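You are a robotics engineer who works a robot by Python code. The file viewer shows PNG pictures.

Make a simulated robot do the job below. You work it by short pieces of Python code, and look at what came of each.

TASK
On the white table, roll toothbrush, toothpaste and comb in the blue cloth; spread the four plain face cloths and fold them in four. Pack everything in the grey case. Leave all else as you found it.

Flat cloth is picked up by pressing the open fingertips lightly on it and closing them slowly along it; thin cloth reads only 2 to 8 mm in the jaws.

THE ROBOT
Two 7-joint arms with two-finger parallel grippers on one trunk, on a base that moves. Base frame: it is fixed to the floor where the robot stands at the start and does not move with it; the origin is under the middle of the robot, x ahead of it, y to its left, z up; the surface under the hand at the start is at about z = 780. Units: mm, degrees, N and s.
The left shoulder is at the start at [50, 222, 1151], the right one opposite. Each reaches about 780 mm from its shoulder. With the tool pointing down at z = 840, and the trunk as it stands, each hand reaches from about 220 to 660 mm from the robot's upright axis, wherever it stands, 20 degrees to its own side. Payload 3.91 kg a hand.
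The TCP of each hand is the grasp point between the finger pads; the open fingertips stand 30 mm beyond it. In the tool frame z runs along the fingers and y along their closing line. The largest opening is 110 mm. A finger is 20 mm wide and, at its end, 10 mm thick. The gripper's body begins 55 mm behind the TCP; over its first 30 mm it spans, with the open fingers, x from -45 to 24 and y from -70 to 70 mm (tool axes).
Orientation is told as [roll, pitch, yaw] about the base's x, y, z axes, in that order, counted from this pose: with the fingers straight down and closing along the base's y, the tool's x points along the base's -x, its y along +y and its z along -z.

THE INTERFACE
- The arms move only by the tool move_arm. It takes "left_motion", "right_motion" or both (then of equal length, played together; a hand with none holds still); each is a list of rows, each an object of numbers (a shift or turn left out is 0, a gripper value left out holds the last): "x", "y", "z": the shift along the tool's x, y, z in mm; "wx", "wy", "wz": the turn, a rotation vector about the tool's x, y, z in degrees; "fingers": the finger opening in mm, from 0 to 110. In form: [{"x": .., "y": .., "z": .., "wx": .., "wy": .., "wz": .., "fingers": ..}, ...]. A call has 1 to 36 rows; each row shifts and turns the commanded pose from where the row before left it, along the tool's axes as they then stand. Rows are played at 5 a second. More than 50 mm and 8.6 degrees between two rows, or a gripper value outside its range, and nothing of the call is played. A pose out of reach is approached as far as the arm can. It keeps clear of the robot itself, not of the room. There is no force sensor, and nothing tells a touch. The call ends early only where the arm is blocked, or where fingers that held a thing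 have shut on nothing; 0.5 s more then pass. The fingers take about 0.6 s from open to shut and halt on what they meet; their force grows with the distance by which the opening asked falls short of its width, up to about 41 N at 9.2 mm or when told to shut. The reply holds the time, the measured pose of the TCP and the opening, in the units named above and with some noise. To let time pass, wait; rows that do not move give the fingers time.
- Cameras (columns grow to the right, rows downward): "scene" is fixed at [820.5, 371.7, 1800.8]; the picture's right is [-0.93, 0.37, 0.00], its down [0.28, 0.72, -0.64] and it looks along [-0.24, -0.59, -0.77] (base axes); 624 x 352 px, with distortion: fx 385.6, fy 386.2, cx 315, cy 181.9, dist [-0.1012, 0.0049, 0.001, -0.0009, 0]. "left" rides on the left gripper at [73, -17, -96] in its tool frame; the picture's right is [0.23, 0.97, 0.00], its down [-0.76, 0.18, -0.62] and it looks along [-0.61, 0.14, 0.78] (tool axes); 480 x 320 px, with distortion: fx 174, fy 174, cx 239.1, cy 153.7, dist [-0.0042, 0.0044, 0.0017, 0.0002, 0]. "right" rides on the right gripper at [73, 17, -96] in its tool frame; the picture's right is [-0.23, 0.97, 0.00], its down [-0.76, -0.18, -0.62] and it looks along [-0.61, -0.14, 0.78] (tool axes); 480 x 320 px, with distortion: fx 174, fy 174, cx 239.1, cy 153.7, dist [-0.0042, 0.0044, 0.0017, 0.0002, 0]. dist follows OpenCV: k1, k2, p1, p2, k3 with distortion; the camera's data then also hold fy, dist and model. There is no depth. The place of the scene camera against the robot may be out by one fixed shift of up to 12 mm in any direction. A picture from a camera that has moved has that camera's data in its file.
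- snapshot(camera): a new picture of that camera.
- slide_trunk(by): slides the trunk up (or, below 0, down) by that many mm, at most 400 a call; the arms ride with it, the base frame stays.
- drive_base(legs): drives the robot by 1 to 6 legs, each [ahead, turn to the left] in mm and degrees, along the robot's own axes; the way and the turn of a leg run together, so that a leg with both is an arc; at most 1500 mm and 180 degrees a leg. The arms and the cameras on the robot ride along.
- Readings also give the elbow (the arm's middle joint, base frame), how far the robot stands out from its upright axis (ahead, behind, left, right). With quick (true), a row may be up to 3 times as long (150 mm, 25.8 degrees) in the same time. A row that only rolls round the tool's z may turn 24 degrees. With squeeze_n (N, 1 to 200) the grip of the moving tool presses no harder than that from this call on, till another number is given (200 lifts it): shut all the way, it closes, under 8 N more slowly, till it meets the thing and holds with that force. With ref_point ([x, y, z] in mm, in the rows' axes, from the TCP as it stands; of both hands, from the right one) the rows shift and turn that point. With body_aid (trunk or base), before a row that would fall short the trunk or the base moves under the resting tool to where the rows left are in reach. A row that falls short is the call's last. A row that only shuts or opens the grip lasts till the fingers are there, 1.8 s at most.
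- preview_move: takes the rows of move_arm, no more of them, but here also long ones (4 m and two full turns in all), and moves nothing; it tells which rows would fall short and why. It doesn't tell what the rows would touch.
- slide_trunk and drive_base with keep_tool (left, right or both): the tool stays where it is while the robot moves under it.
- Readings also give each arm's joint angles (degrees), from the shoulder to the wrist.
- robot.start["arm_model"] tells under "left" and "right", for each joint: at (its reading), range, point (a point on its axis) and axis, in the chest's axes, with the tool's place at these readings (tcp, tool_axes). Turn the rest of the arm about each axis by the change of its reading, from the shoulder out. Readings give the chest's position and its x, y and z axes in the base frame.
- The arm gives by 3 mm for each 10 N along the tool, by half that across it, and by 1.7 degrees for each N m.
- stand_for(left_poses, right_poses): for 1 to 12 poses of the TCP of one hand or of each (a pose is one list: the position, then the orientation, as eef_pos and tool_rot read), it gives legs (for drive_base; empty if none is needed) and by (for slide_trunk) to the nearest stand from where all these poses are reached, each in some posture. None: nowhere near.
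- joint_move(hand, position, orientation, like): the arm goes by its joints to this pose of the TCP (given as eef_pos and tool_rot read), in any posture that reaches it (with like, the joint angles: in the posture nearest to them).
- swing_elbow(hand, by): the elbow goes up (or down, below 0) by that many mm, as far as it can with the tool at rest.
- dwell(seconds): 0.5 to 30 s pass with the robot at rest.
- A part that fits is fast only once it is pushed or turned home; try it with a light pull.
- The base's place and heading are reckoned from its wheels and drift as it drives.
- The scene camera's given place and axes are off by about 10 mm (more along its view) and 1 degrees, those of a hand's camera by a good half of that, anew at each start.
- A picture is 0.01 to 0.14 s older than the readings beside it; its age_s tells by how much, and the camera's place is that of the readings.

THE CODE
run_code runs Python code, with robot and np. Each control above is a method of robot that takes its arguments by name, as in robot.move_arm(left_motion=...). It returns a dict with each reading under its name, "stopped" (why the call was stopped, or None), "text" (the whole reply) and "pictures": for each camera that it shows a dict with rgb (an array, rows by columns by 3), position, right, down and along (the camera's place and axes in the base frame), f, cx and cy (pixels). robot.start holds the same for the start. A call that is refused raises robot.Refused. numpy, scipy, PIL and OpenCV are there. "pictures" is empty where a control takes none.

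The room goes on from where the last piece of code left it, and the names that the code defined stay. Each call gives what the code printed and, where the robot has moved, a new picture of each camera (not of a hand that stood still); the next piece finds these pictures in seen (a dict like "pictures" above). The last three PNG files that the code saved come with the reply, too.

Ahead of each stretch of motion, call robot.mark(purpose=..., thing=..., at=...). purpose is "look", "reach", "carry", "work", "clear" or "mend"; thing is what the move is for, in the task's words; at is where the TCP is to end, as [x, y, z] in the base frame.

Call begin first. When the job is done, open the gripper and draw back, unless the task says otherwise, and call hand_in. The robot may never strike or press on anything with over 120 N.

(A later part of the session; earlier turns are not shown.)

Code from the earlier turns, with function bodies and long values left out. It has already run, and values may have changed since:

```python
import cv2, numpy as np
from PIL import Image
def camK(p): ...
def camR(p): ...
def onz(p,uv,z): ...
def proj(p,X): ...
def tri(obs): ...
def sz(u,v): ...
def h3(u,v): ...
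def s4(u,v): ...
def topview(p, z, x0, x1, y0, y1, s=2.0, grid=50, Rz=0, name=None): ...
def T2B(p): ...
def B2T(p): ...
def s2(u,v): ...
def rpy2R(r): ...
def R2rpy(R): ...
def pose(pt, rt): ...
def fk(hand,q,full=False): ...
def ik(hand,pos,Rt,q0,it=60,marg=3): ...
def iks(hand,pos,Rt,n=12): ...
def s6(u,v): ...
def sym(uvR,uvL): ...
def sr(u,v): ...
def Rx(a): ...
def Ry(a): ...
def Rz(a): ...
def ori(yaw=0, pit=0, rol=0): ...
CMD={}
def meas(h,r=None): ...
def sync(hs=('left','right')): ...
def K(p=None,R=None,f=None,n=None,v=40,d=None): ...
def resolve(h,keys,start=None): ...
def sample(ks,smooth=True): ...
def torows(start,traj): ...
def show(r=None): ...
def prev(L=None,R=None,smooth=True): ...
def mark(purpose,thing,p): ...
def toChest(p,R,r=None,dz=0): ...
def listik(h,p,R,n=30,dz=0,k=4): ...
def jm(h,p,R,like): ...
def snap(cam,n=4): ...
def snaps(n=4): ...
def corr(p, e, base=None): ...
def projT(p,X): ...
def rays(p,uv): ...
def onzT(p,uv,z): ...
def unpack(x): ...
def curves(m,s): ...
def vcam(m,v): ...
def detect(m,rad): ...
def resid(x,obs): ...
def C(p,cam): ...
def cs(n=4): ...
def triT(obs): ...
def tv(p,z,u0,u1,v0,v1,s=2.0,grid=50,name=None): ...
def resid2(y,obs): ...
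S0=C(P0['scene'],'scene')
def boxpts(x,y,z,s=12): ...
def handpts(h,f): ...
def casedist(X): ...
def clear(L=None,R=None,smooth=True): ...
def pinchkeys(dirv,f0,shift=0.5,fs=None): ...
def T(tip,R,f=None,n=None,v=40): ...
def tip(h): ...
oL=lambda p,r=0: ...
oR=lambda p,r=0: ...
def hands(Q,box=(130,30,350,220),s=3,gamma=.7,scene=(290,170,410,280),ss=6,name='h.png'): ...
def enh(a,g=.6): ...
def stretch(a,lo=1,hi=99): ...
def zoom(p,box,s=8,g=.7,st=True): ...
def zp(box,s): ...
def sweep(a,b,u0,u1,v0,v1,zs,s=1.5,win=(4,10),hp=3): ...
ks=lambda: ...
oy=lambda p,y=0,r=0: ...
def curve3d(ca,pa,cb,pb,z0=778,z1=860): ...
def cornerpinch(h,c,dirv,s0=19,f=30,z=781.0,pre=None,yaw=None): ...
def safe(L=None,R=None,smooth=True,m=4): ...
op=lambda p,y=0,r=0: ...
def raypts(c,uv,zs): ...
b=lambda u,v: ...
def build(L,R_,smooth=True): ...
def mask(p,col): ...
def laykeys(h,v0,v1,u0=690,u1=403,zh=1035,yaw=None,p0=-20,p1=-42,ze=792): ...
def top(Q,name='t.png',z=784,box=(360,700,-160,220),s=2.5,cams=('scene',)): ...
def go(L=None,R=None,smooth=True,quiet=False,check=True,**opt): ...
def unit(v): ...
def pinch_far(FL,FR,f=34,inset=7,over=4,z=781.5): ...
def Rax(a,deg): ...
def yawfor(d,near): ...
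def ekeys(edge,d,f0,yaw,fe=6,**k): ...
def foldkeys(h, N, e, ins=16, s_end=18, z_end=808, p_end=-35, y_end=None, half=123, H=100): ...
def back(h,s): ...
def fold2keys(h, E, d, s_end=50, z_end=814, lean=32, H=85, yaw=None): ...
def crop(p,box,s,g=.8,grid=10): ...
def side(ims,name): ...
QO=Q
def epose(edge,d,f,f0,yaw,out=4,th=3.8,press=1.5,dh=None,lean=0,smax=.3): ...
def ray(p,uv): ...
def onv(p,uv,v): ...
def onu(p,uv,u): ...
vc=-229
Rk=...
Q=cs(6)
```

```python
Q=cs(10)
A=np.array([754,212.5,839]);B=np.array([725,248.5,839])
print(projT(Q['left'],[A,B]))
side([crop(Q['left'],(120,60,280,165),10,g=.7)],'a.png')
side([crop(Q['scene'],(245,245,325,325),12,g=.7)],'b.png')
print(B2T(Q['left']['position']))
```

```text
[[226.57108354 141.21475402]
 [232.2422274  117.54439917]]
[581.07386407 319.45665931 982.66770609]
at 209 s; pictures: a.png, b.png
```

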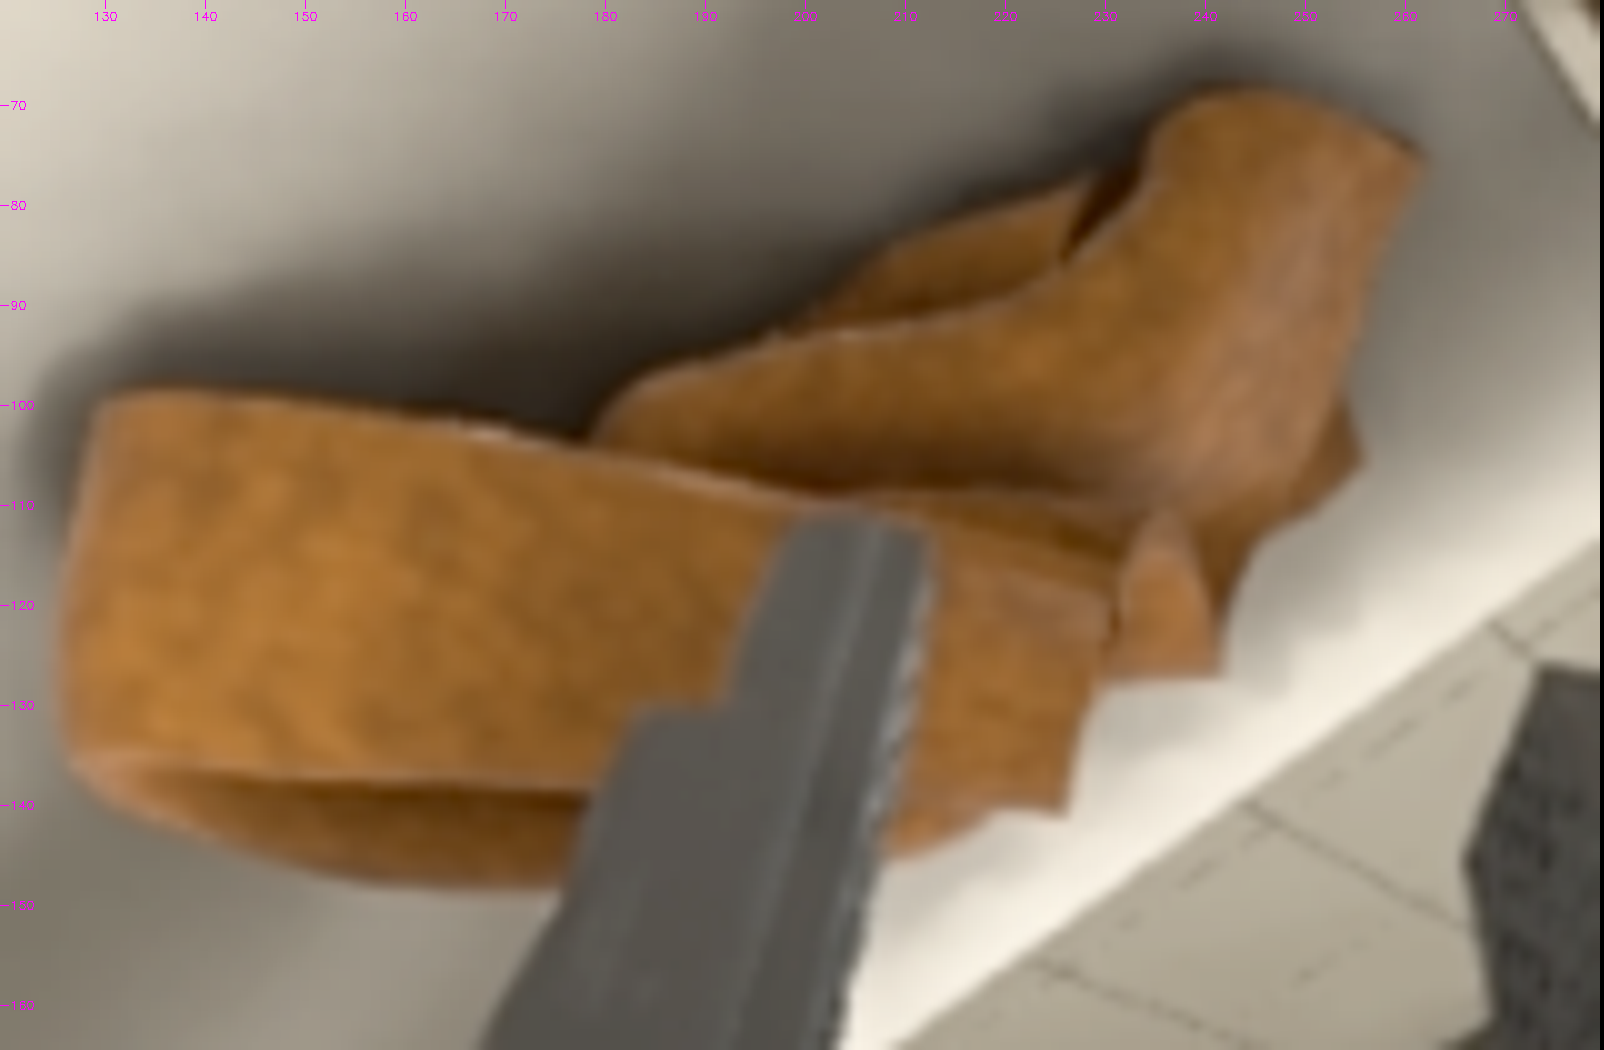

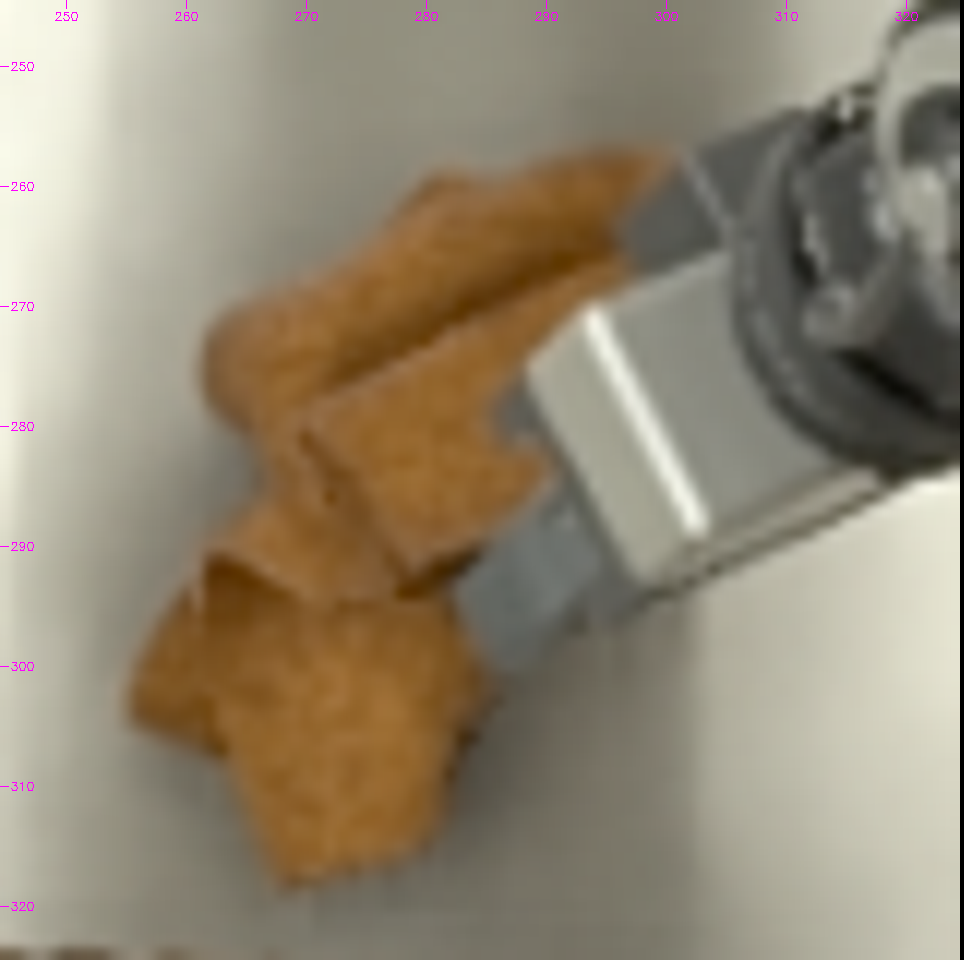

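```python
S,L1,L0=Q['scene'],Q['left'],QO['left']
print('B',triT([(S,(278.3,292)),(L1,(230.7,119.3))]),triT([(L0,(262,161)),(L1,(230.7,119.3))]))
print('A',triT([(S,(269.5,279.5)),(L1,(226,141)),(L0,(241,171))]))
print('flap',triT([(S,(262,290.5)),(L1,(241.5,127))]))
print('c1',triT([(S,(268,318.3)),(L1,(262,75))]))
print('c3',triT([(S,(255.3,304)),(L1,(256,106))]))
for uv in [(236,110.5),(210,108.7),(244,68.5),(222,88),(190,96)]:
    a,d=ray(L1,uv);P=np.array([a+d*(z-800) for z in(790,800,810,820,830,840)]);print(uv,P[[0,2,4]].round(0).tolist(),np.round(projT(S,P),1).tolist())
print('B edge')
for uv in [(200,109.5),(170,102.5),(140,99)]:
    a,d=ray(L1,uv);P=np.array([a+d*(z-800) for z in(800,810,820,830,840,850)]);print(uv,P[[0,2,4]].round(0).tolist(),np.round(projT(S,P),1).tolist())
side([crop(QO['scene'],(245,245,325,325),12,g=.7,grid=5)],'b.png')
side([crop(S0['scene'] if 'scene' in S0 else S,(245,245,335,325),10,g=.7,grid=5)],'c.png')
```

```text
B (array([604.6, 502.8, 782.6]), [21.4, 21.4]) (array([612. , 529.1, 794.9]), [18.4, 18.4])
A (array([660.9, 493.4, 780.7]), [40.5, 27.9, 34.5])
flap (array([635.9, 518.2, 790.4]), [11.8, 11.8])
c1 (array([558.7, 575.7, 808.4]), [8.8, 8.8])
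c3 (array([608.1, 558.5, 807. ]), [8.4, 8.4])
(236, 110.5) [[767.0, 238.0, 790.0], [748.0, 246.0, 810.0], [729.0, 255.0, 830.0]] [[265.3, 295.5], [268.3, 295.7], [271.3, 295.8], [274.4, 296.0], [277.6, 296.2], [280.8, 296.3]]
(210, 108.7) [[731.0, 217.0, 790.0], [716.0, 227.0, 810.0], [700.0, 238.0, 830.0]] [[279.2, 288.8], [281.5, 289.2], [283.9, 289.6], [286.4, 290.1], [288.9, 290.5], [291.5, 291.0]]
(244, 68.5) [[722.0, 289.0, 790.0], [707.0, 293.0, 810.0], [692.0, 296.0, 830.0]] [[280.2, 314.5], [282.6, 313.9], [285.1, 313.2], [287.6, 312.5], [290.1, 311.8], [292.7, 311.1]]
(222, 88) [[720.0, 252.0, 790.0], [706.0, 259.0, 810.0], [691.0, 266.0, 830.0]] [[282.1, 301.2], [284.4, 301.1], [286.7, 301.0], [289.1, 301.0], [291.5, 300.9], [294.0, 300.8]]
(190, 96) [[695.0, 217.0, 790.0], [683.0, 228.0, 810.0], [672.0, 238.0, 830.0]] [[292.2, 289.4], [294.0, 289.8], [295.9, 290.2], [297.8, 290.7], [299.8, 291.1], [301.7, 291.5]]
B edge
(200, 109.5) [[713.0, 213.0, 800.0], [699.0, 225.0, 820.0], [684.0, 236.0, 840.0]] [[285.6, 286.2], [287.8, 286.8], [290.1, 287.4], [292.4, 288.0], [294.8, 288.6], [297.2, 289.2]]
(170, 102.5) [[676.0, 200.0, 800.0], [666.0, 213.0, 820.0], [655.0, 226.0, 840.0]] [[299.3, 282.5], [301.0, 283.2], [302.6, 283.9], [304.3, 284.7], [306.0, 285.5], [307.8, 286.3]]
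(140, 99) [[648.0, 185.0, 800.0], [641.0, 200.0, 820.0], [633.0, 215.0, 840.0]] [[309.9, 277.9], [311.0, 278.8], [312.2, 279.8], [313.4, 280.7], [314.6, 281.7], [315.8, 282.7]]
at 209 s; pictures: b.png, c.png
```

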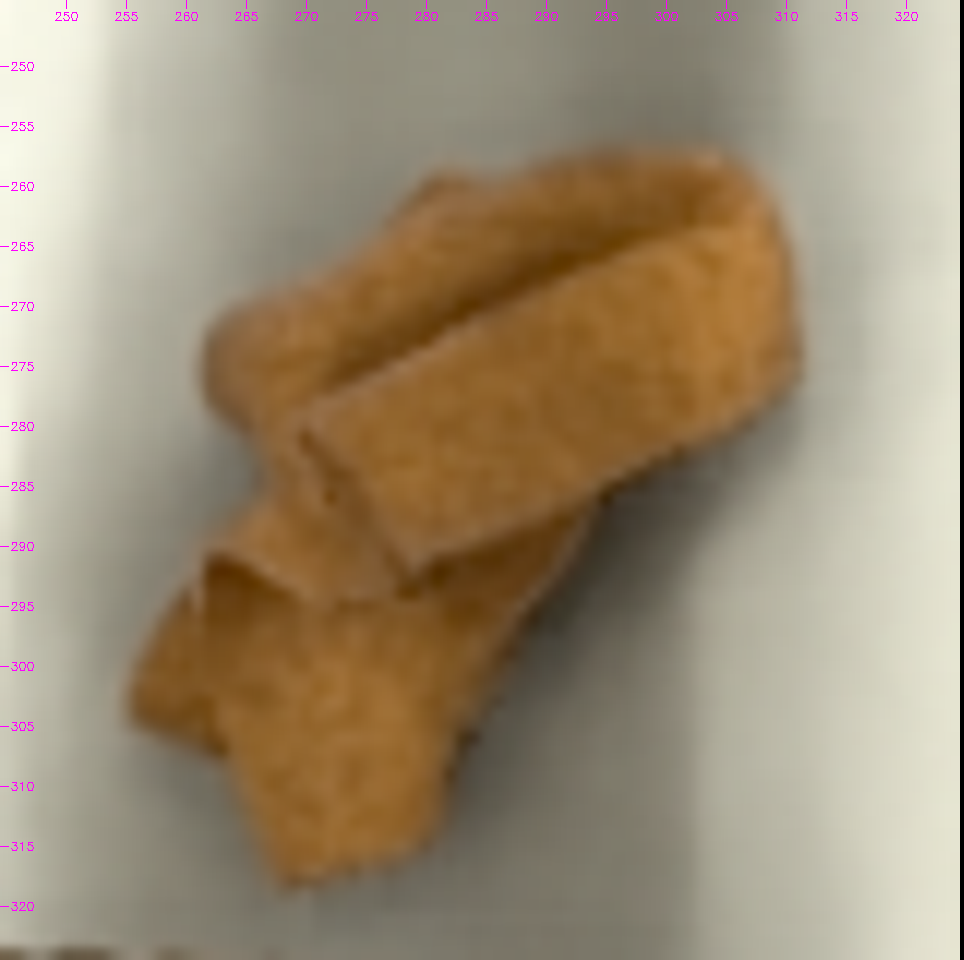

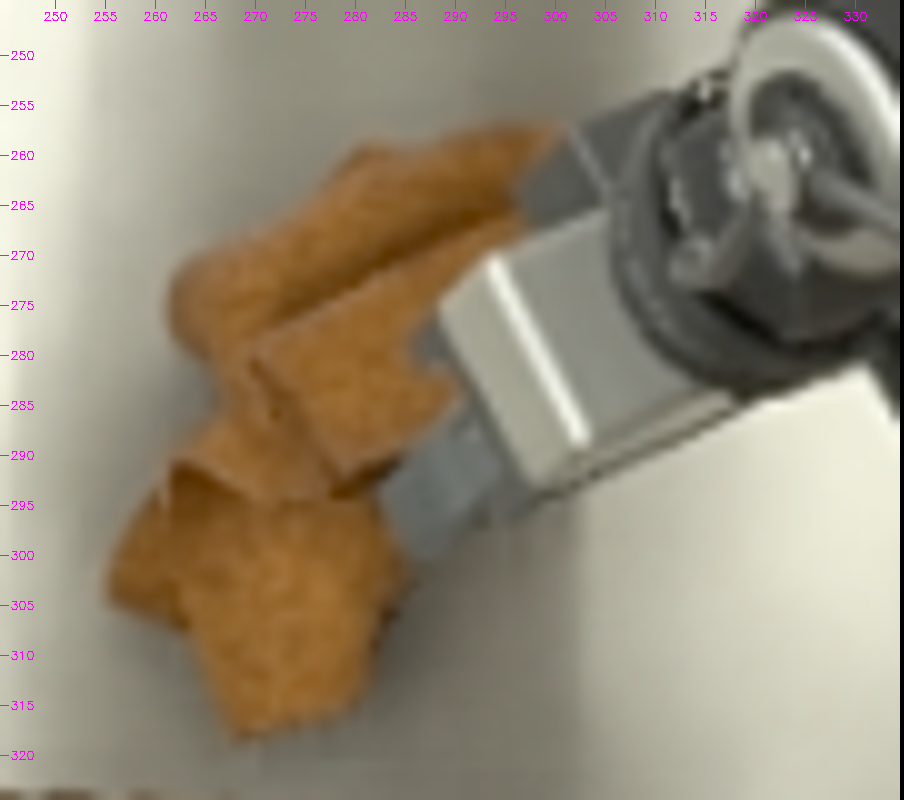

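```python
def ray(p,uv):
    o,d=rays(p,[uv]);return T2B(o),T2B(unit(d[0]))
def rayT(p,uv):
    o,d=rays(p,[uv]);return o,unit(d[0])
def onv(p,uv,v):
    a,d=rayT(p,uv);return (a+d*(v-a[1])/d[1]).round(1)
def onu(p,uv,u):
    a,d=rayT(p,uv);return (a+d*(u-a[0])/d[0]).round(1)
print('check A',triT([(QO['scene'],(269.5,279.5)),(QO['left'],(241,171))]))
print('B',triT([(S,(278.3,292)),(L1,(230.7,119.3))]),triT([(L0,(262,161)),(L1,(230.7,119.3))]))
print('A',triT([(S,(269.5,279.5)),(L1,(226,141)),(L0,(241,171))]))
print('flap',triT([(S,(262,290.5)),(L1,(241.5,127))]))
print('c1',triT([(S,(268,318.3)),(L1,(262,75))]))
print('c3',triT([(S,(255.3,304)),(L1,(256,106))]))
print('2nd',triT([(S,(275,295)),(L1,(236,110.5))]))
```

```text
check A (array([754.2, 211.9, 837.5]), [0.3, 0.3])
B (array([727. , 245.5, 837.4]), [0.9, 0.9]) (array([722.3, 246.8, 839.4]), [2.1, 2.1])
A (array([754.1, 211.9, 837.8]), [0.4, 0.3, 0.2])
flap (array([773.6, 234.6, 818. ]), [1.2, 1.2])
c1 (array([753.6, 299.7, 784.4]), [0.5, 0.5])
c3 (array([792.3, 262.5, 786.1]), [0.5, 0.5])
2nd (array([736.7, 250.2, 822.2]), [1.3, 1.3])
at 209 s; pictures: none, as the robot has not moved
```

```python
side([crop(L0,(290,100,480,230),5,g=.7),crop(S,(195,310,320,352),6,g=.7)],'a.png')
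side([crop(L1,(230,0,480,150),5,g=.7)],'b.png')
```

```text
at 209 s; pictures: a.png, b.png
```

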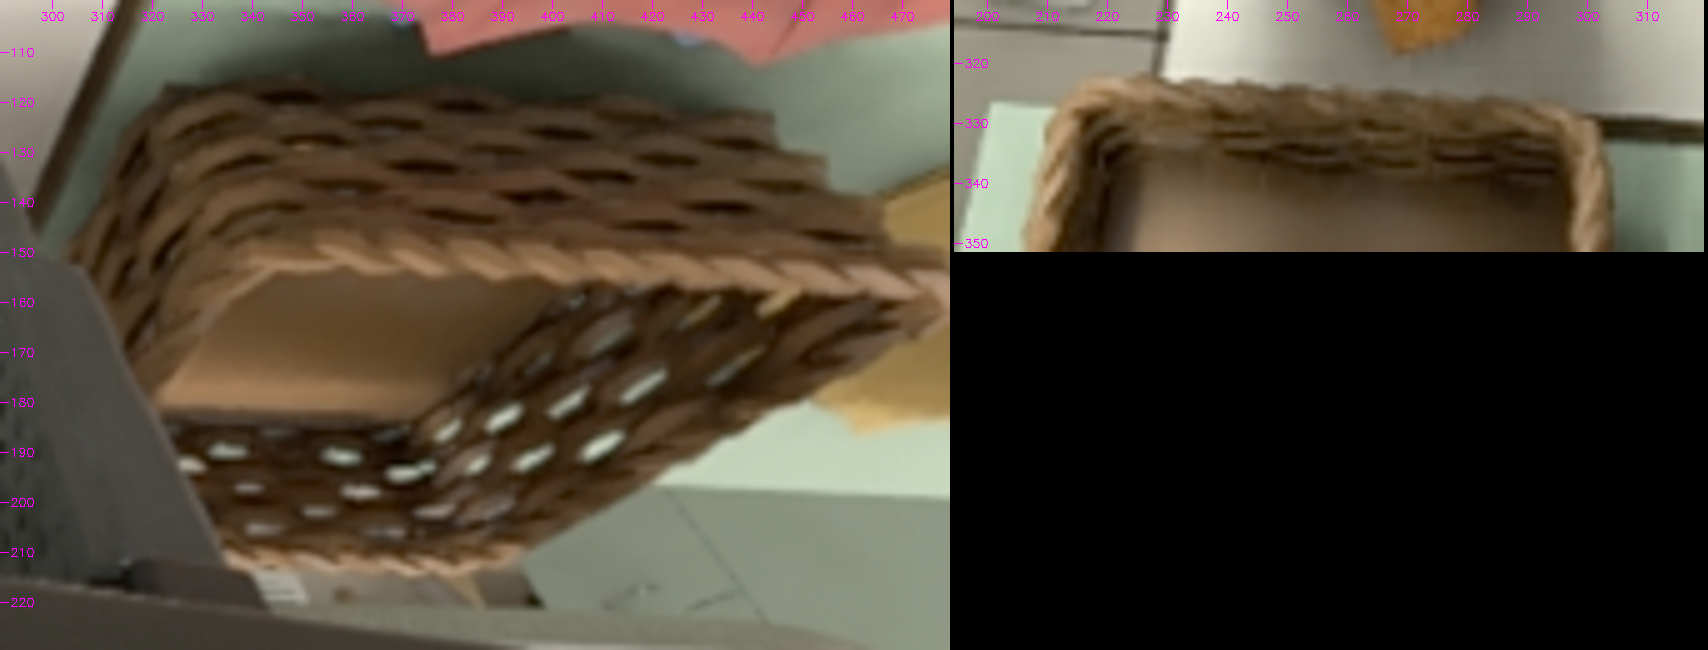

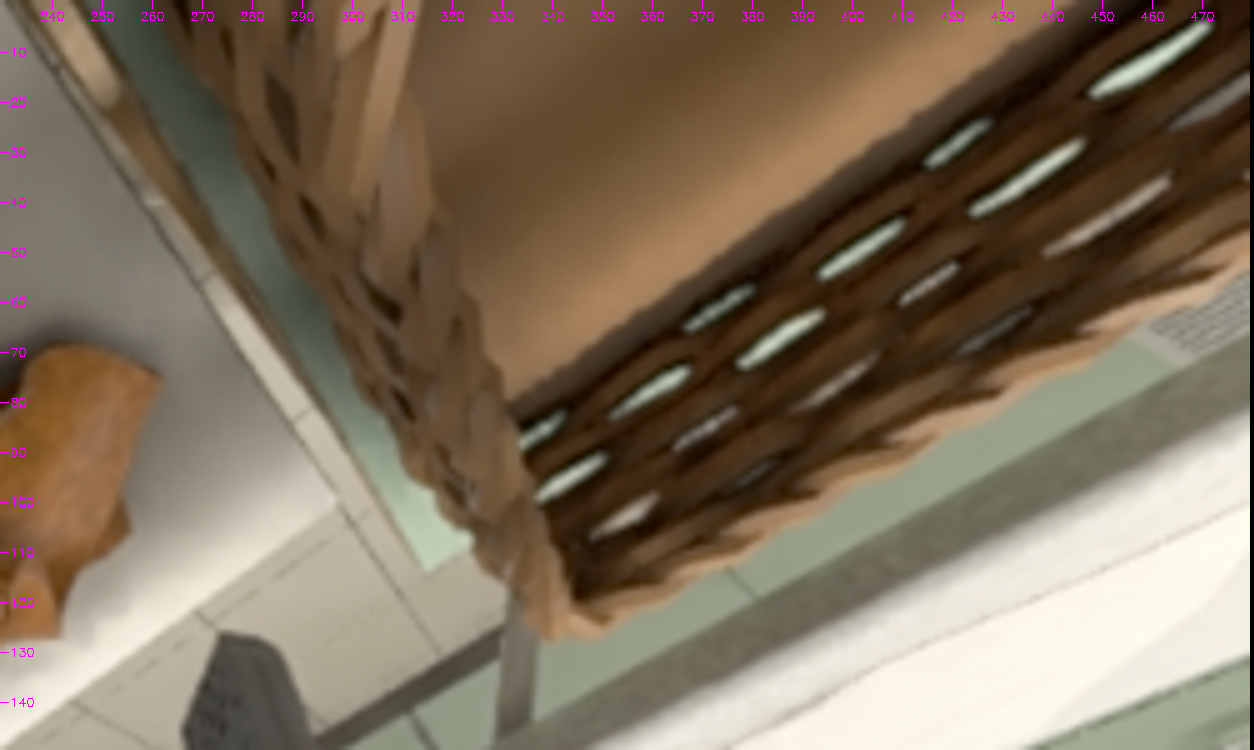

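```python
print('rim near-right',triT([(L0,(340,149)),(S,(300,330))]))
print('rim far-right',triT([(L1,(340,126)),(S,(214,326))]))
def frame(z,c):
    # tool with fingers along z and closing line near c (tool y)
    z=unit(np.array(z,float));c=np.array(c,float);y=unit(c-z*(c@z));return np.column_stack([np.cross(y,z),y,z])
print(ori(0))
def boxdist(P,lo,hi):
    return np.linalg.norm(np.maximum(np.maximum(np.array(lo)-P,P-np.array(hi)),0),axis=1)
def pts(h,k):
    fg,bd=handpts(h,k['f'] or 30);return k['p']+np.vstack([fg,bd])@k['R'].T
Bc=np.array([726,246,838.])
nrm=unit(np.array([-.36,-.30,.88]));dg=unit(np.array([.045,.93,.33]))
t=unit(np.array([.30,-.50,-.81]));Rg=frame(t,-np.cross(np.cross(dg,nrm),t))
if Rg[1,1]<0: Rg=frame(t,-Rg[:,1])
print(Rg.round(2),'corner dir in tool',(dg@Rg).round(2),'normal in tool',(nrm@Rg).round(2))
P=Bc-dg*16
kg=T(P,Rg,32);print('basket',boxdist(pts('left',kg),[640,345,700],[880,600,875]).min())
prev([T(P-t*45,Rg,32,n=6),dict(kg,n=4)],None)
```

```text
rim near-right (array([661.5, 351.4, 858.2]), [1.4, 1.4])
rim far-right (array([874.9, 348.7, 854.3]), [1.4, 1.4])
[[-1.  0.  0.]
 [ 0.  1.  0.]
 [ 0.  0. -1.]]
[[-0.91  0.3   0.3 ]
 [ 0.11  0.86 -0.5 ]
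 [-0.41 -0.42 -0.81]] corner dir in tool [-0.07  0.68 -0.73] normal in tool [-0.06 -0.74 -0.67]
basket 13.450175543095042
rows 11 max step 12.8
every row is in reach
at 209 s; pictures: scene
```

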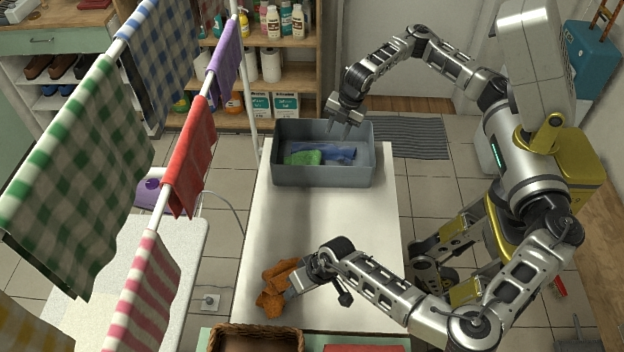

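```python
sync(('left',))
Lk=[T(P-t*30,Rg,34,n=6)]
safe(Lk,None)
mark('reach','orange face cloth',kg['p'])
go(Lk,None)
Q=cs(8);L2=Q['left']
print(projT(L2,[Bc,[754,212,838],[737,250,822]]).round(1))
side([crop(L2,(150,30,330,180),8,g=.7)],'a.png')
```

```text
clear {'left case': 373.7, 'left tip-table': 61.6, 'left body-table': 112.3, 'hands': 365.9}
left [707.6 261.3 880.8] err [ 0.3  0.3 -0.6] [-0.2 -0.  -0.1] gap 35.6 q [75.7, 42.2, -87.6, 61.2, 112.0, -52.9, -5.3]
right [ 582.9 -190.7 1012.5] err [ 0.6 -0.7 -1.5] [ 0.2  0.2 -0. ] gap 40.0 q [99.4, 50.2, -93.4, 104.5, 84.9, -83.3, -15.7]
t 211.2 chest [  98.5   28.2 1150.1] stopped None
[[252.5 123.2]
 [224.5 131.1]
 [264.2 121.4]]
at 211 s; pictures: scene, left, a.png
```

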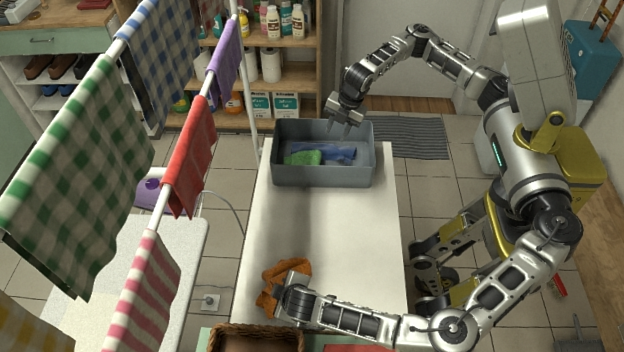

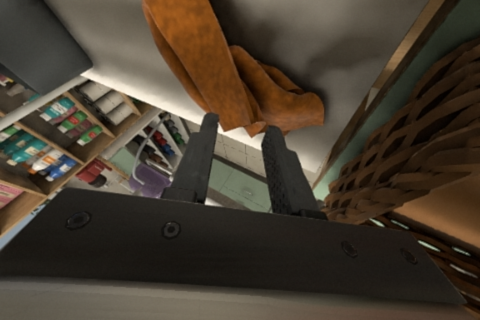

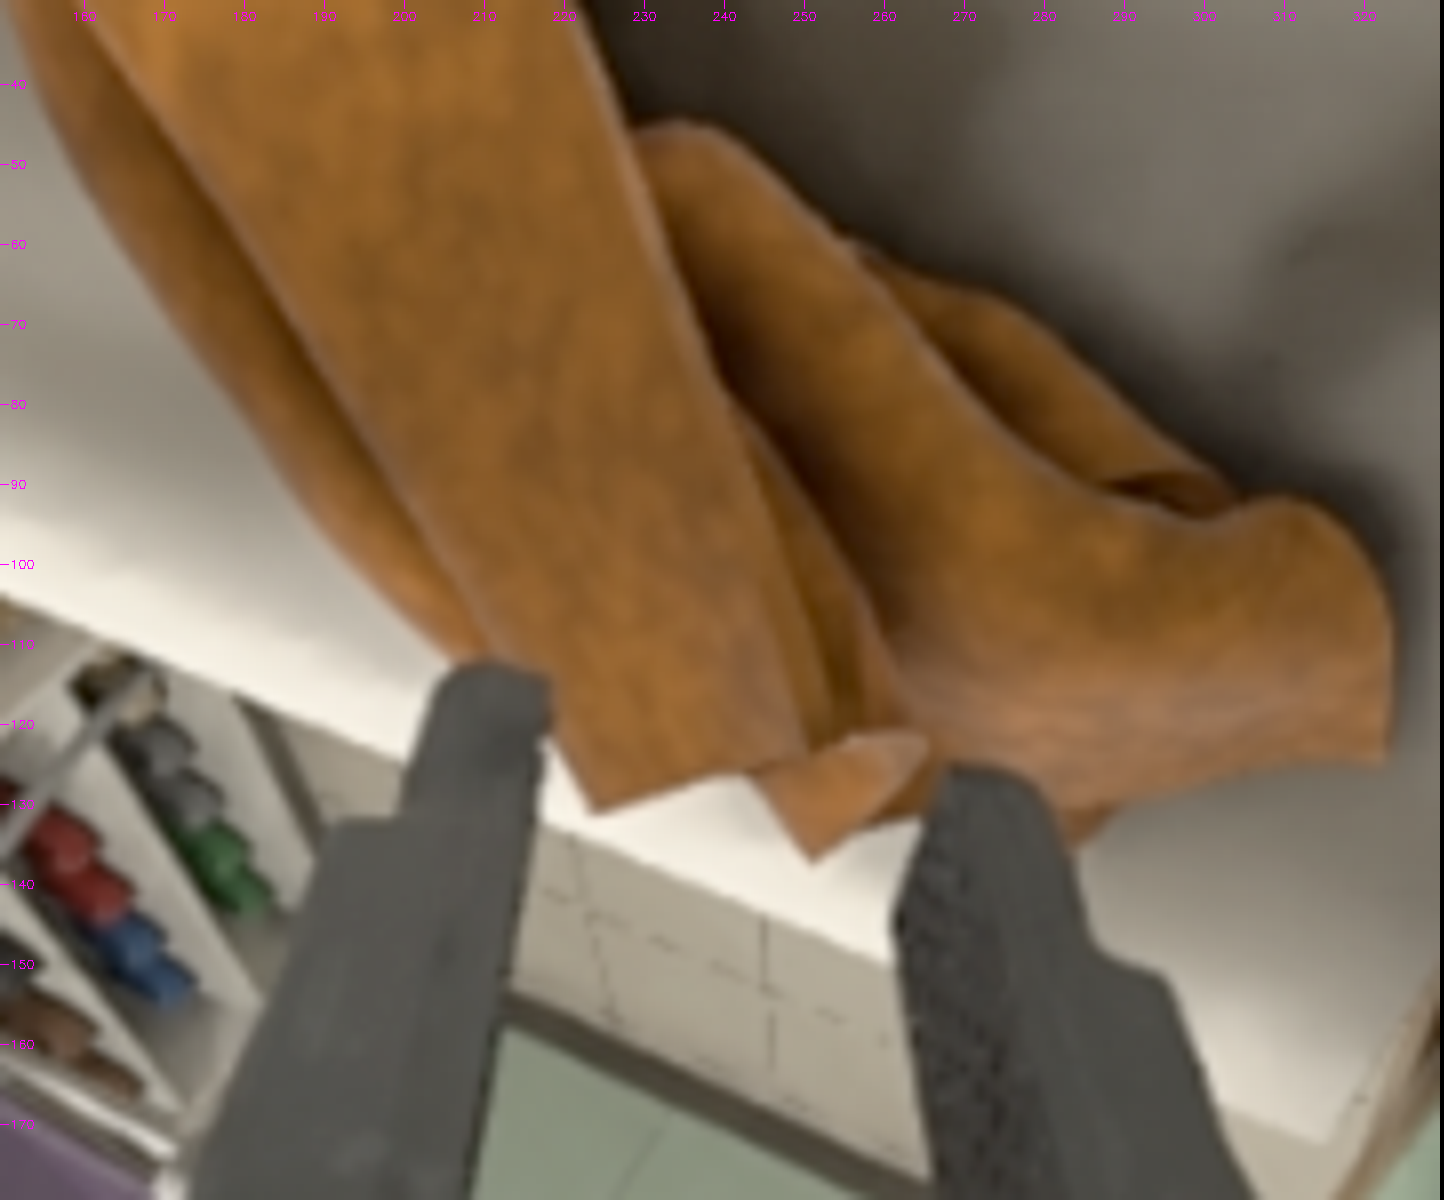

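```python
L2=C(snap('left',24),'left')
def cst(p,box,s):
    a=p['rgb'][box[1]:box[3],box[0]:box[2]].astype(float);g=a.sum(2)/3
    m=(a[...,0]-a[...,2])>25
    lo,hi=np.percentile(g[m],[1,99.5]);a=np.clip((a-lo*.6)/(hi*1.45-lo*.6),0,1)
    return np.array(Image.fromarray((a*255).astype('u1')).resize((a.shape[1]*s,a.shape[0]*s),Image.LANCZOS))
side([cst(L2,(205,70,285,145),16)],'a.png')
side([cst(QO['right'],(355,128,420,180),14),cst(QO['scene'],(255,255,300,305),16)],'b.png')
side([cst(L2,(135,0,260,90),10)],'c.png')
```

```text
at 211 s; pictures: a.png, b.png, c.png
```

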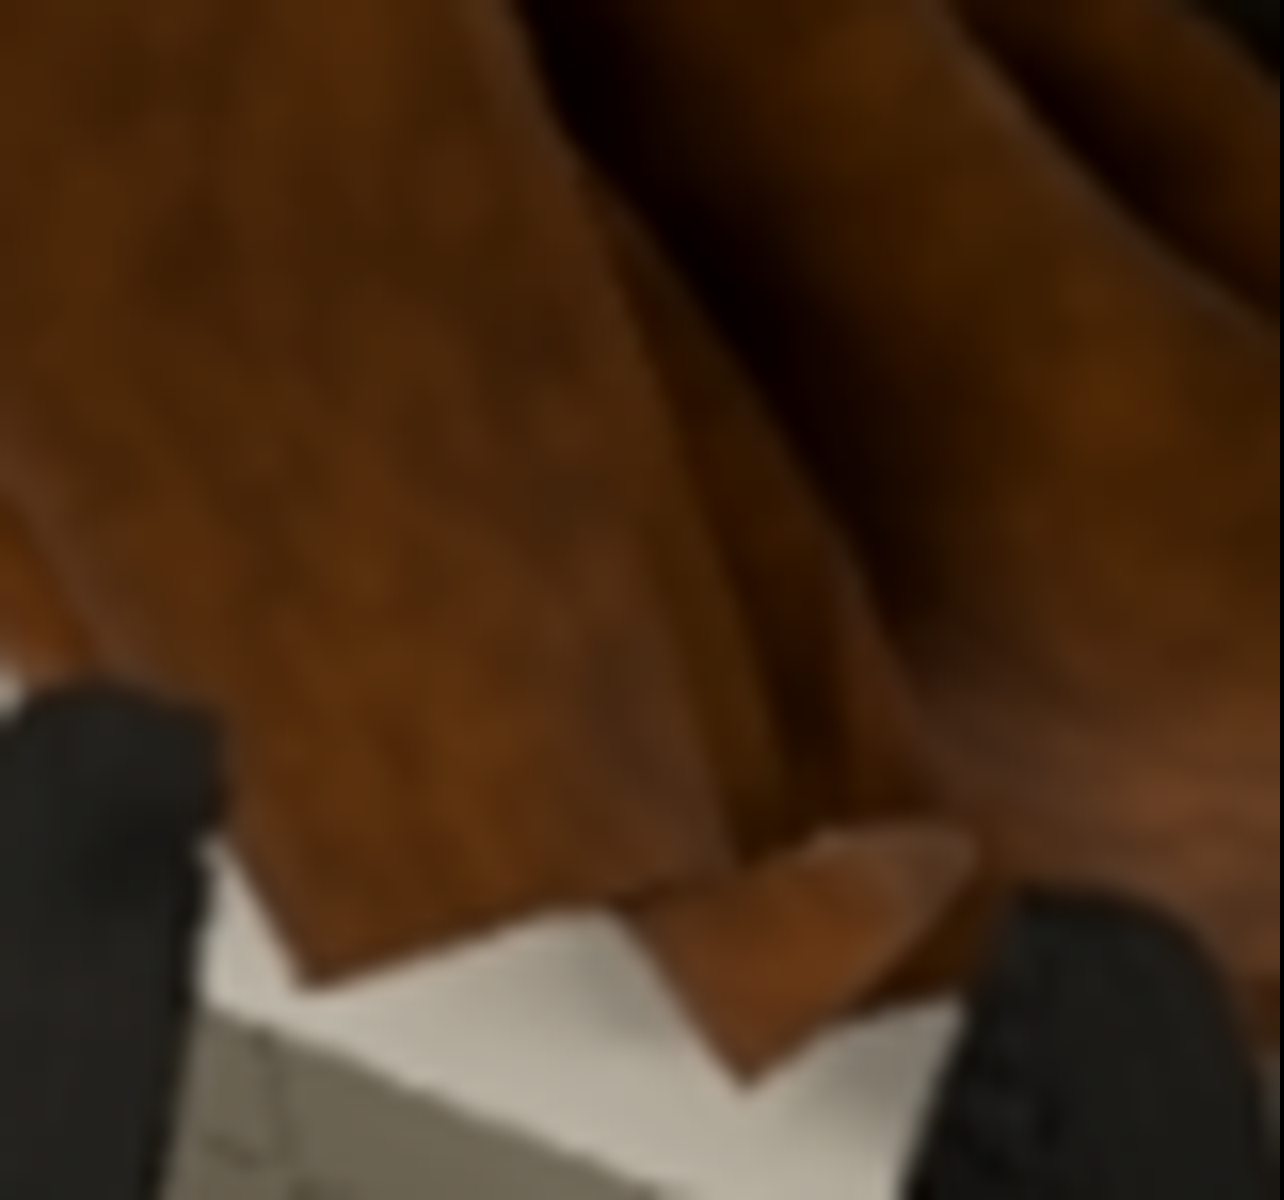

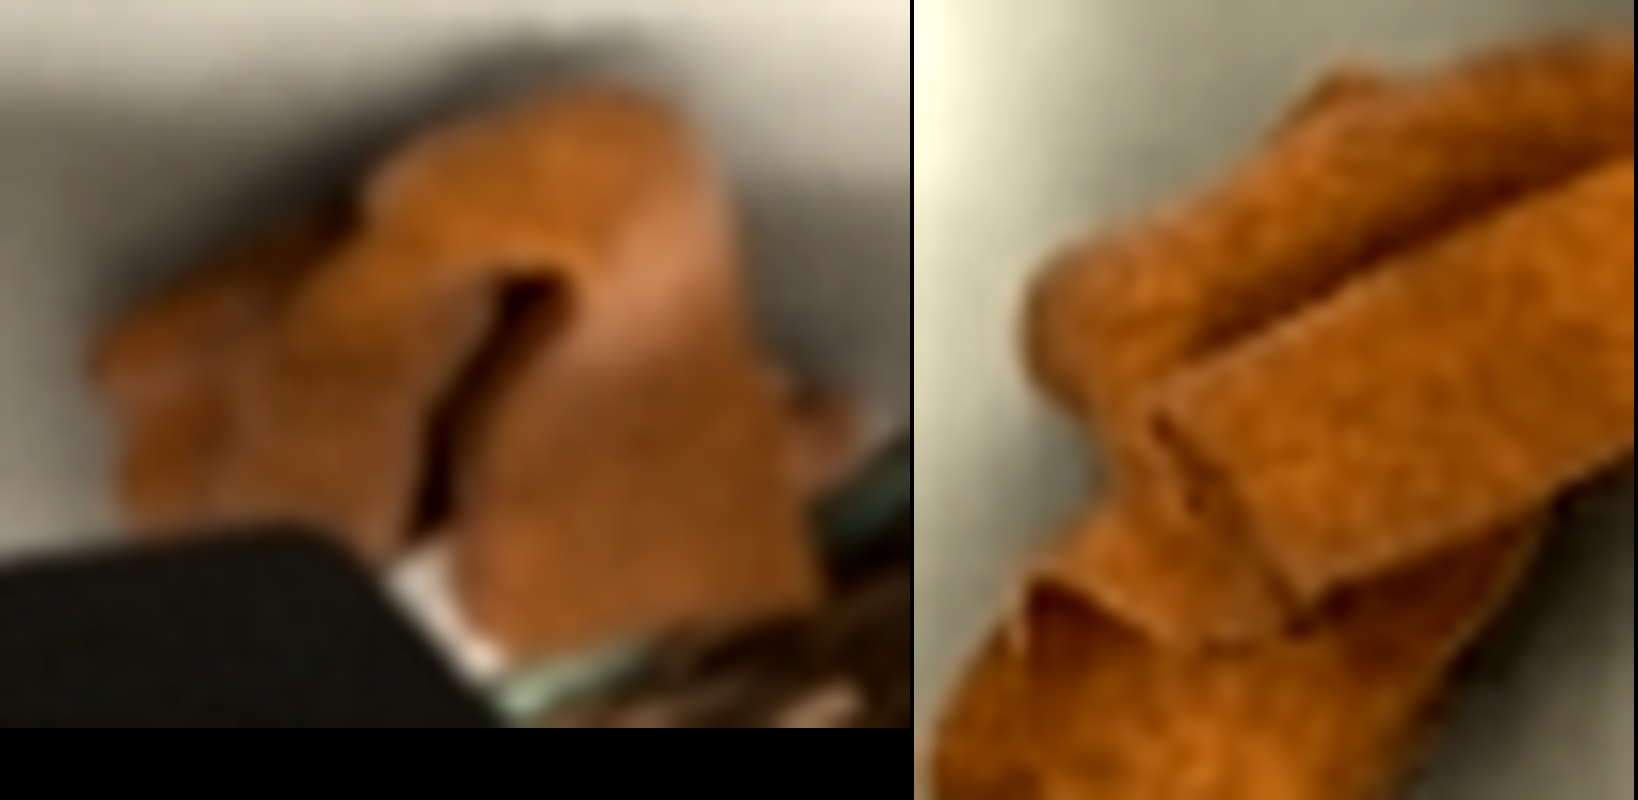

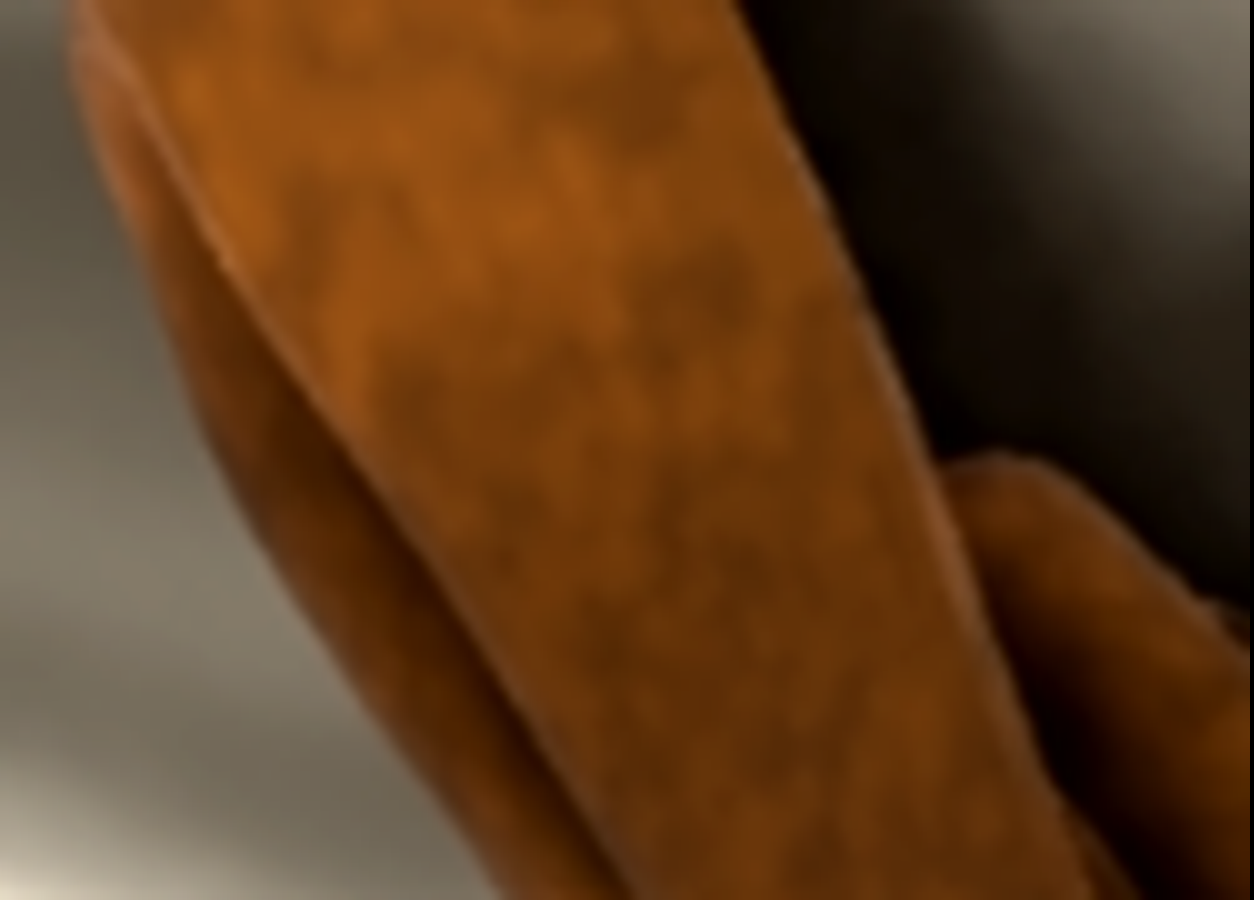

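```python
Bc,er=triT([(QO['scene'],(278.3,292)),(L1,(230.7,119.3)),(L2,(250.5,123.7))]);print(Bc,er)
P=Bc-dg*16
Lk=[T(P+Rg[:,1]*-1,Rg,32,n=4)]
go(Lk,None)
L3=C(snap('left',6),'left')
side([crop(L3,(170,50,310,170),8,g=.7)],'a.png')
```

```text
[726.9 245.3 838. ] [1.4, 0.4, 1.0]
left [717.2 244.  856.6] err [ 0.3 -0.4 -0.8] [-0.2 -0.  -0.2] gap 32.8 q [73.2, 37.5, -86.9, 55.8, 111.8, -51.3, -7.1]
right [ 582.8 -190.8 1012.5] err [ 0.6 -0.8 -1.5] [ 0.2  0.2 -0. ] gap 40.0 q [99.4, 50.2, -93.4, 104.5, 84.9, -83.3, -15.7]
t 212.5 chest [  98.5   28.3 1150.2] stopped None
at 212 s; pictures: scene, left, a.png
```

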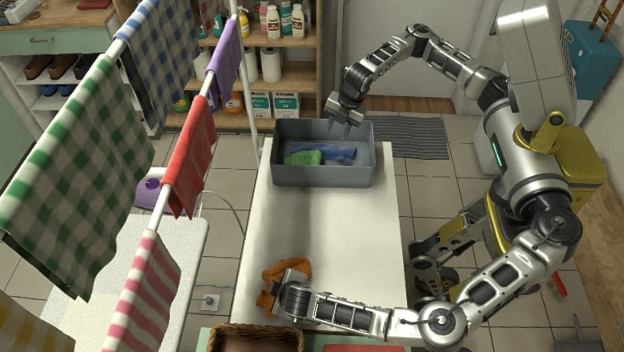

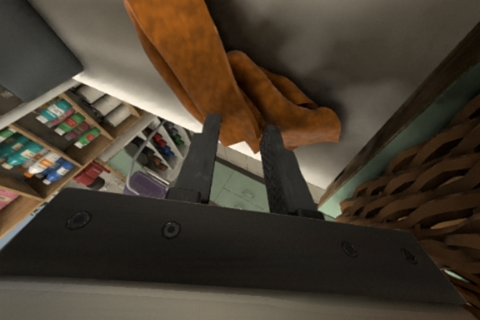

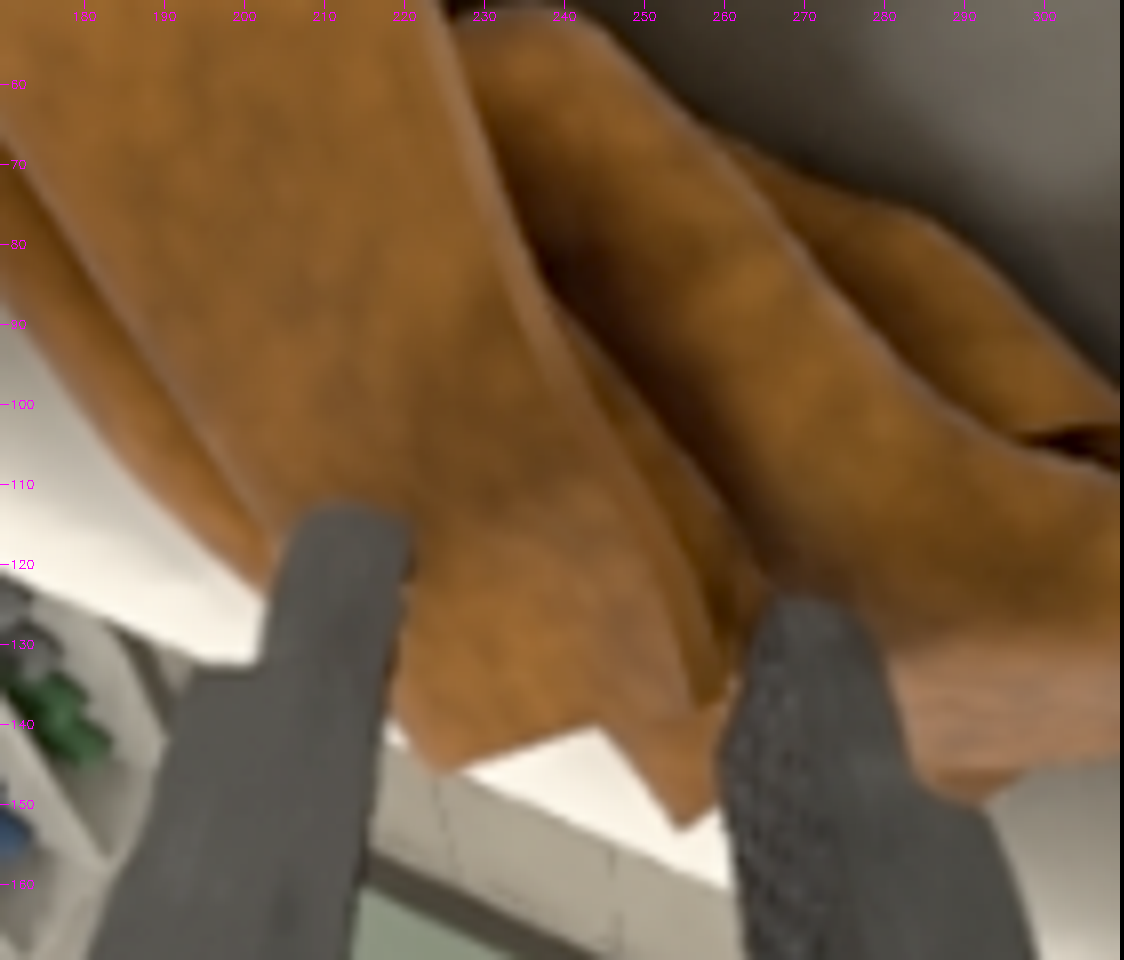

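```python
X,er=triT([(L1,(230.7,119.3)),(L2,(250.5,123.7)),(L3,(255.5,138))]);print(X,er,((X-tip('left'))@CMD['left'][1]).round(1))
mark('work','orange face cloth',CMD['left'][0])
y=Rg[:,1]
Lk=[K(d=t*1.5+y*0,f=24,n=1),K(d=t*1.5,f=16,n=1),K(f=0,n=1),K(n=2)]
go(Lk,None,smooth=False)
L4=C(snap('left',6),'left')
side([crop(L4,(170,50,310,170),8,g=.7)],'a.png')
```

```text
[742.3 236.7 823.7] [1.0, 1.8, 1.0] [-10.3  15.1   8.9]
left [717.7 243.1 854.6] err [-0.1  0.2 -0.4] [ 0.2 -0.1 -0.1] gap 2.5 q [73.1, 37.1, -87.0, 55.5, 111.4, -51.2, -6.9]
right [ 582.8 -190.7 1012.5] err [ 0.6 -0.7 -1.5] [ 0.2  0.2 -0. ] gap 40.0 q [99.4, 50.2, -93.4, 104.5, 84.9, -83.3, -15.7]
t 214.3 chest [  98.5   28.3 1150.2] stopped None
at 214 s; pictures: scene, left, a.png
```

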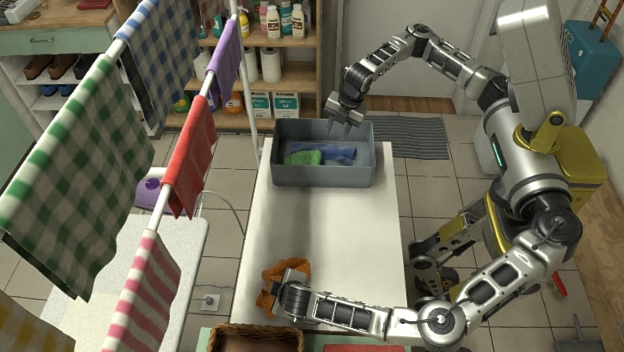

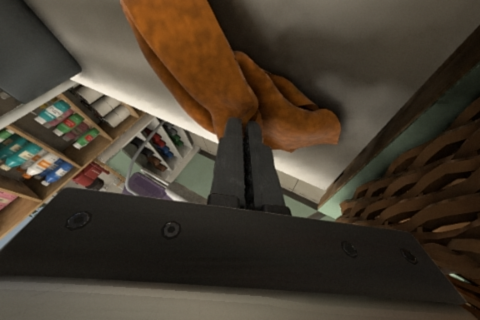

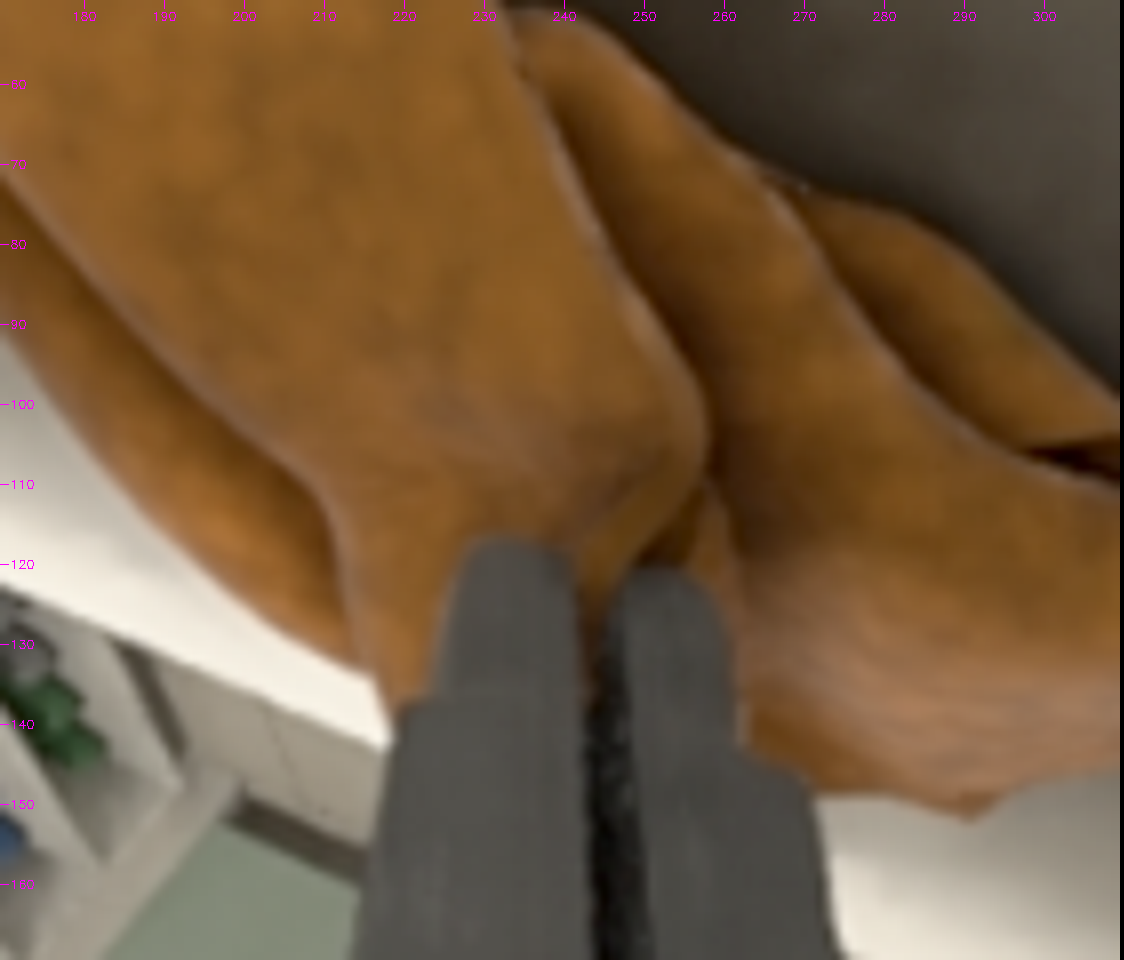

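```python
Rpre=Rz(-13)@Rx(62)@ori(90)
Lk=[K(d=-t*25+[0,0,10],n=2),T([705,222,940],op(-24,-35,-14),n=3),T([665,190,1050],op(-24,-65,-8),n=4),T([620,150,1122],op(-24,-90,-8),n=5),K(n=3)]
Rk=[K(n=3),T([600,-50,950],Rpre,36,n=12),K(n=2)]
safe(Lk,Rk);prev(Lk,Rk)
mark('work','orange face cloth',Lk[-2]['p'])
go(Lk,Rk)
Q=cs(4)
side([crop(Q['left'],(100,0,400,220),3,g=.7,grid=20),crop(Q['right'],(100,0,400,220),3,g=.7,grid=20)],'a.png')
side([crop(Q['scene'],(240,150,400,320),6,grid=20)],'b.png')
```

```text
clear {'left case': 360.3, 'left tip-table': 54.4, 'left body-table': 98.6, 'right case': 41.4, 'right tip-table': 160.1, 'right body-table': 139.6, 'hands': 242.4}
rows 18 max step 31.9
every row is in reach
left [ 608.   153.5 1148.7] err [ 0.2 -0.3 -0.4] [-0.   0.1  0.2] gap 2.5 q [114.6, 37.3, -90.6, 95.4, 94.0, -83.7, -28.3]
right [595.2 -76.5 963.5] err [ 1.1 -0.7 -0.6] [ 0.2  0.2 -0.2] gap 36.7 q [65.1, 51.4, -74.2, 95.2, 124.3, -42.2, -59.4]
t 218.0 chest [  98.4   28.4 1149.8] stopped None
at 218 s; pictures: scene, right, left, a.png, b.png
```

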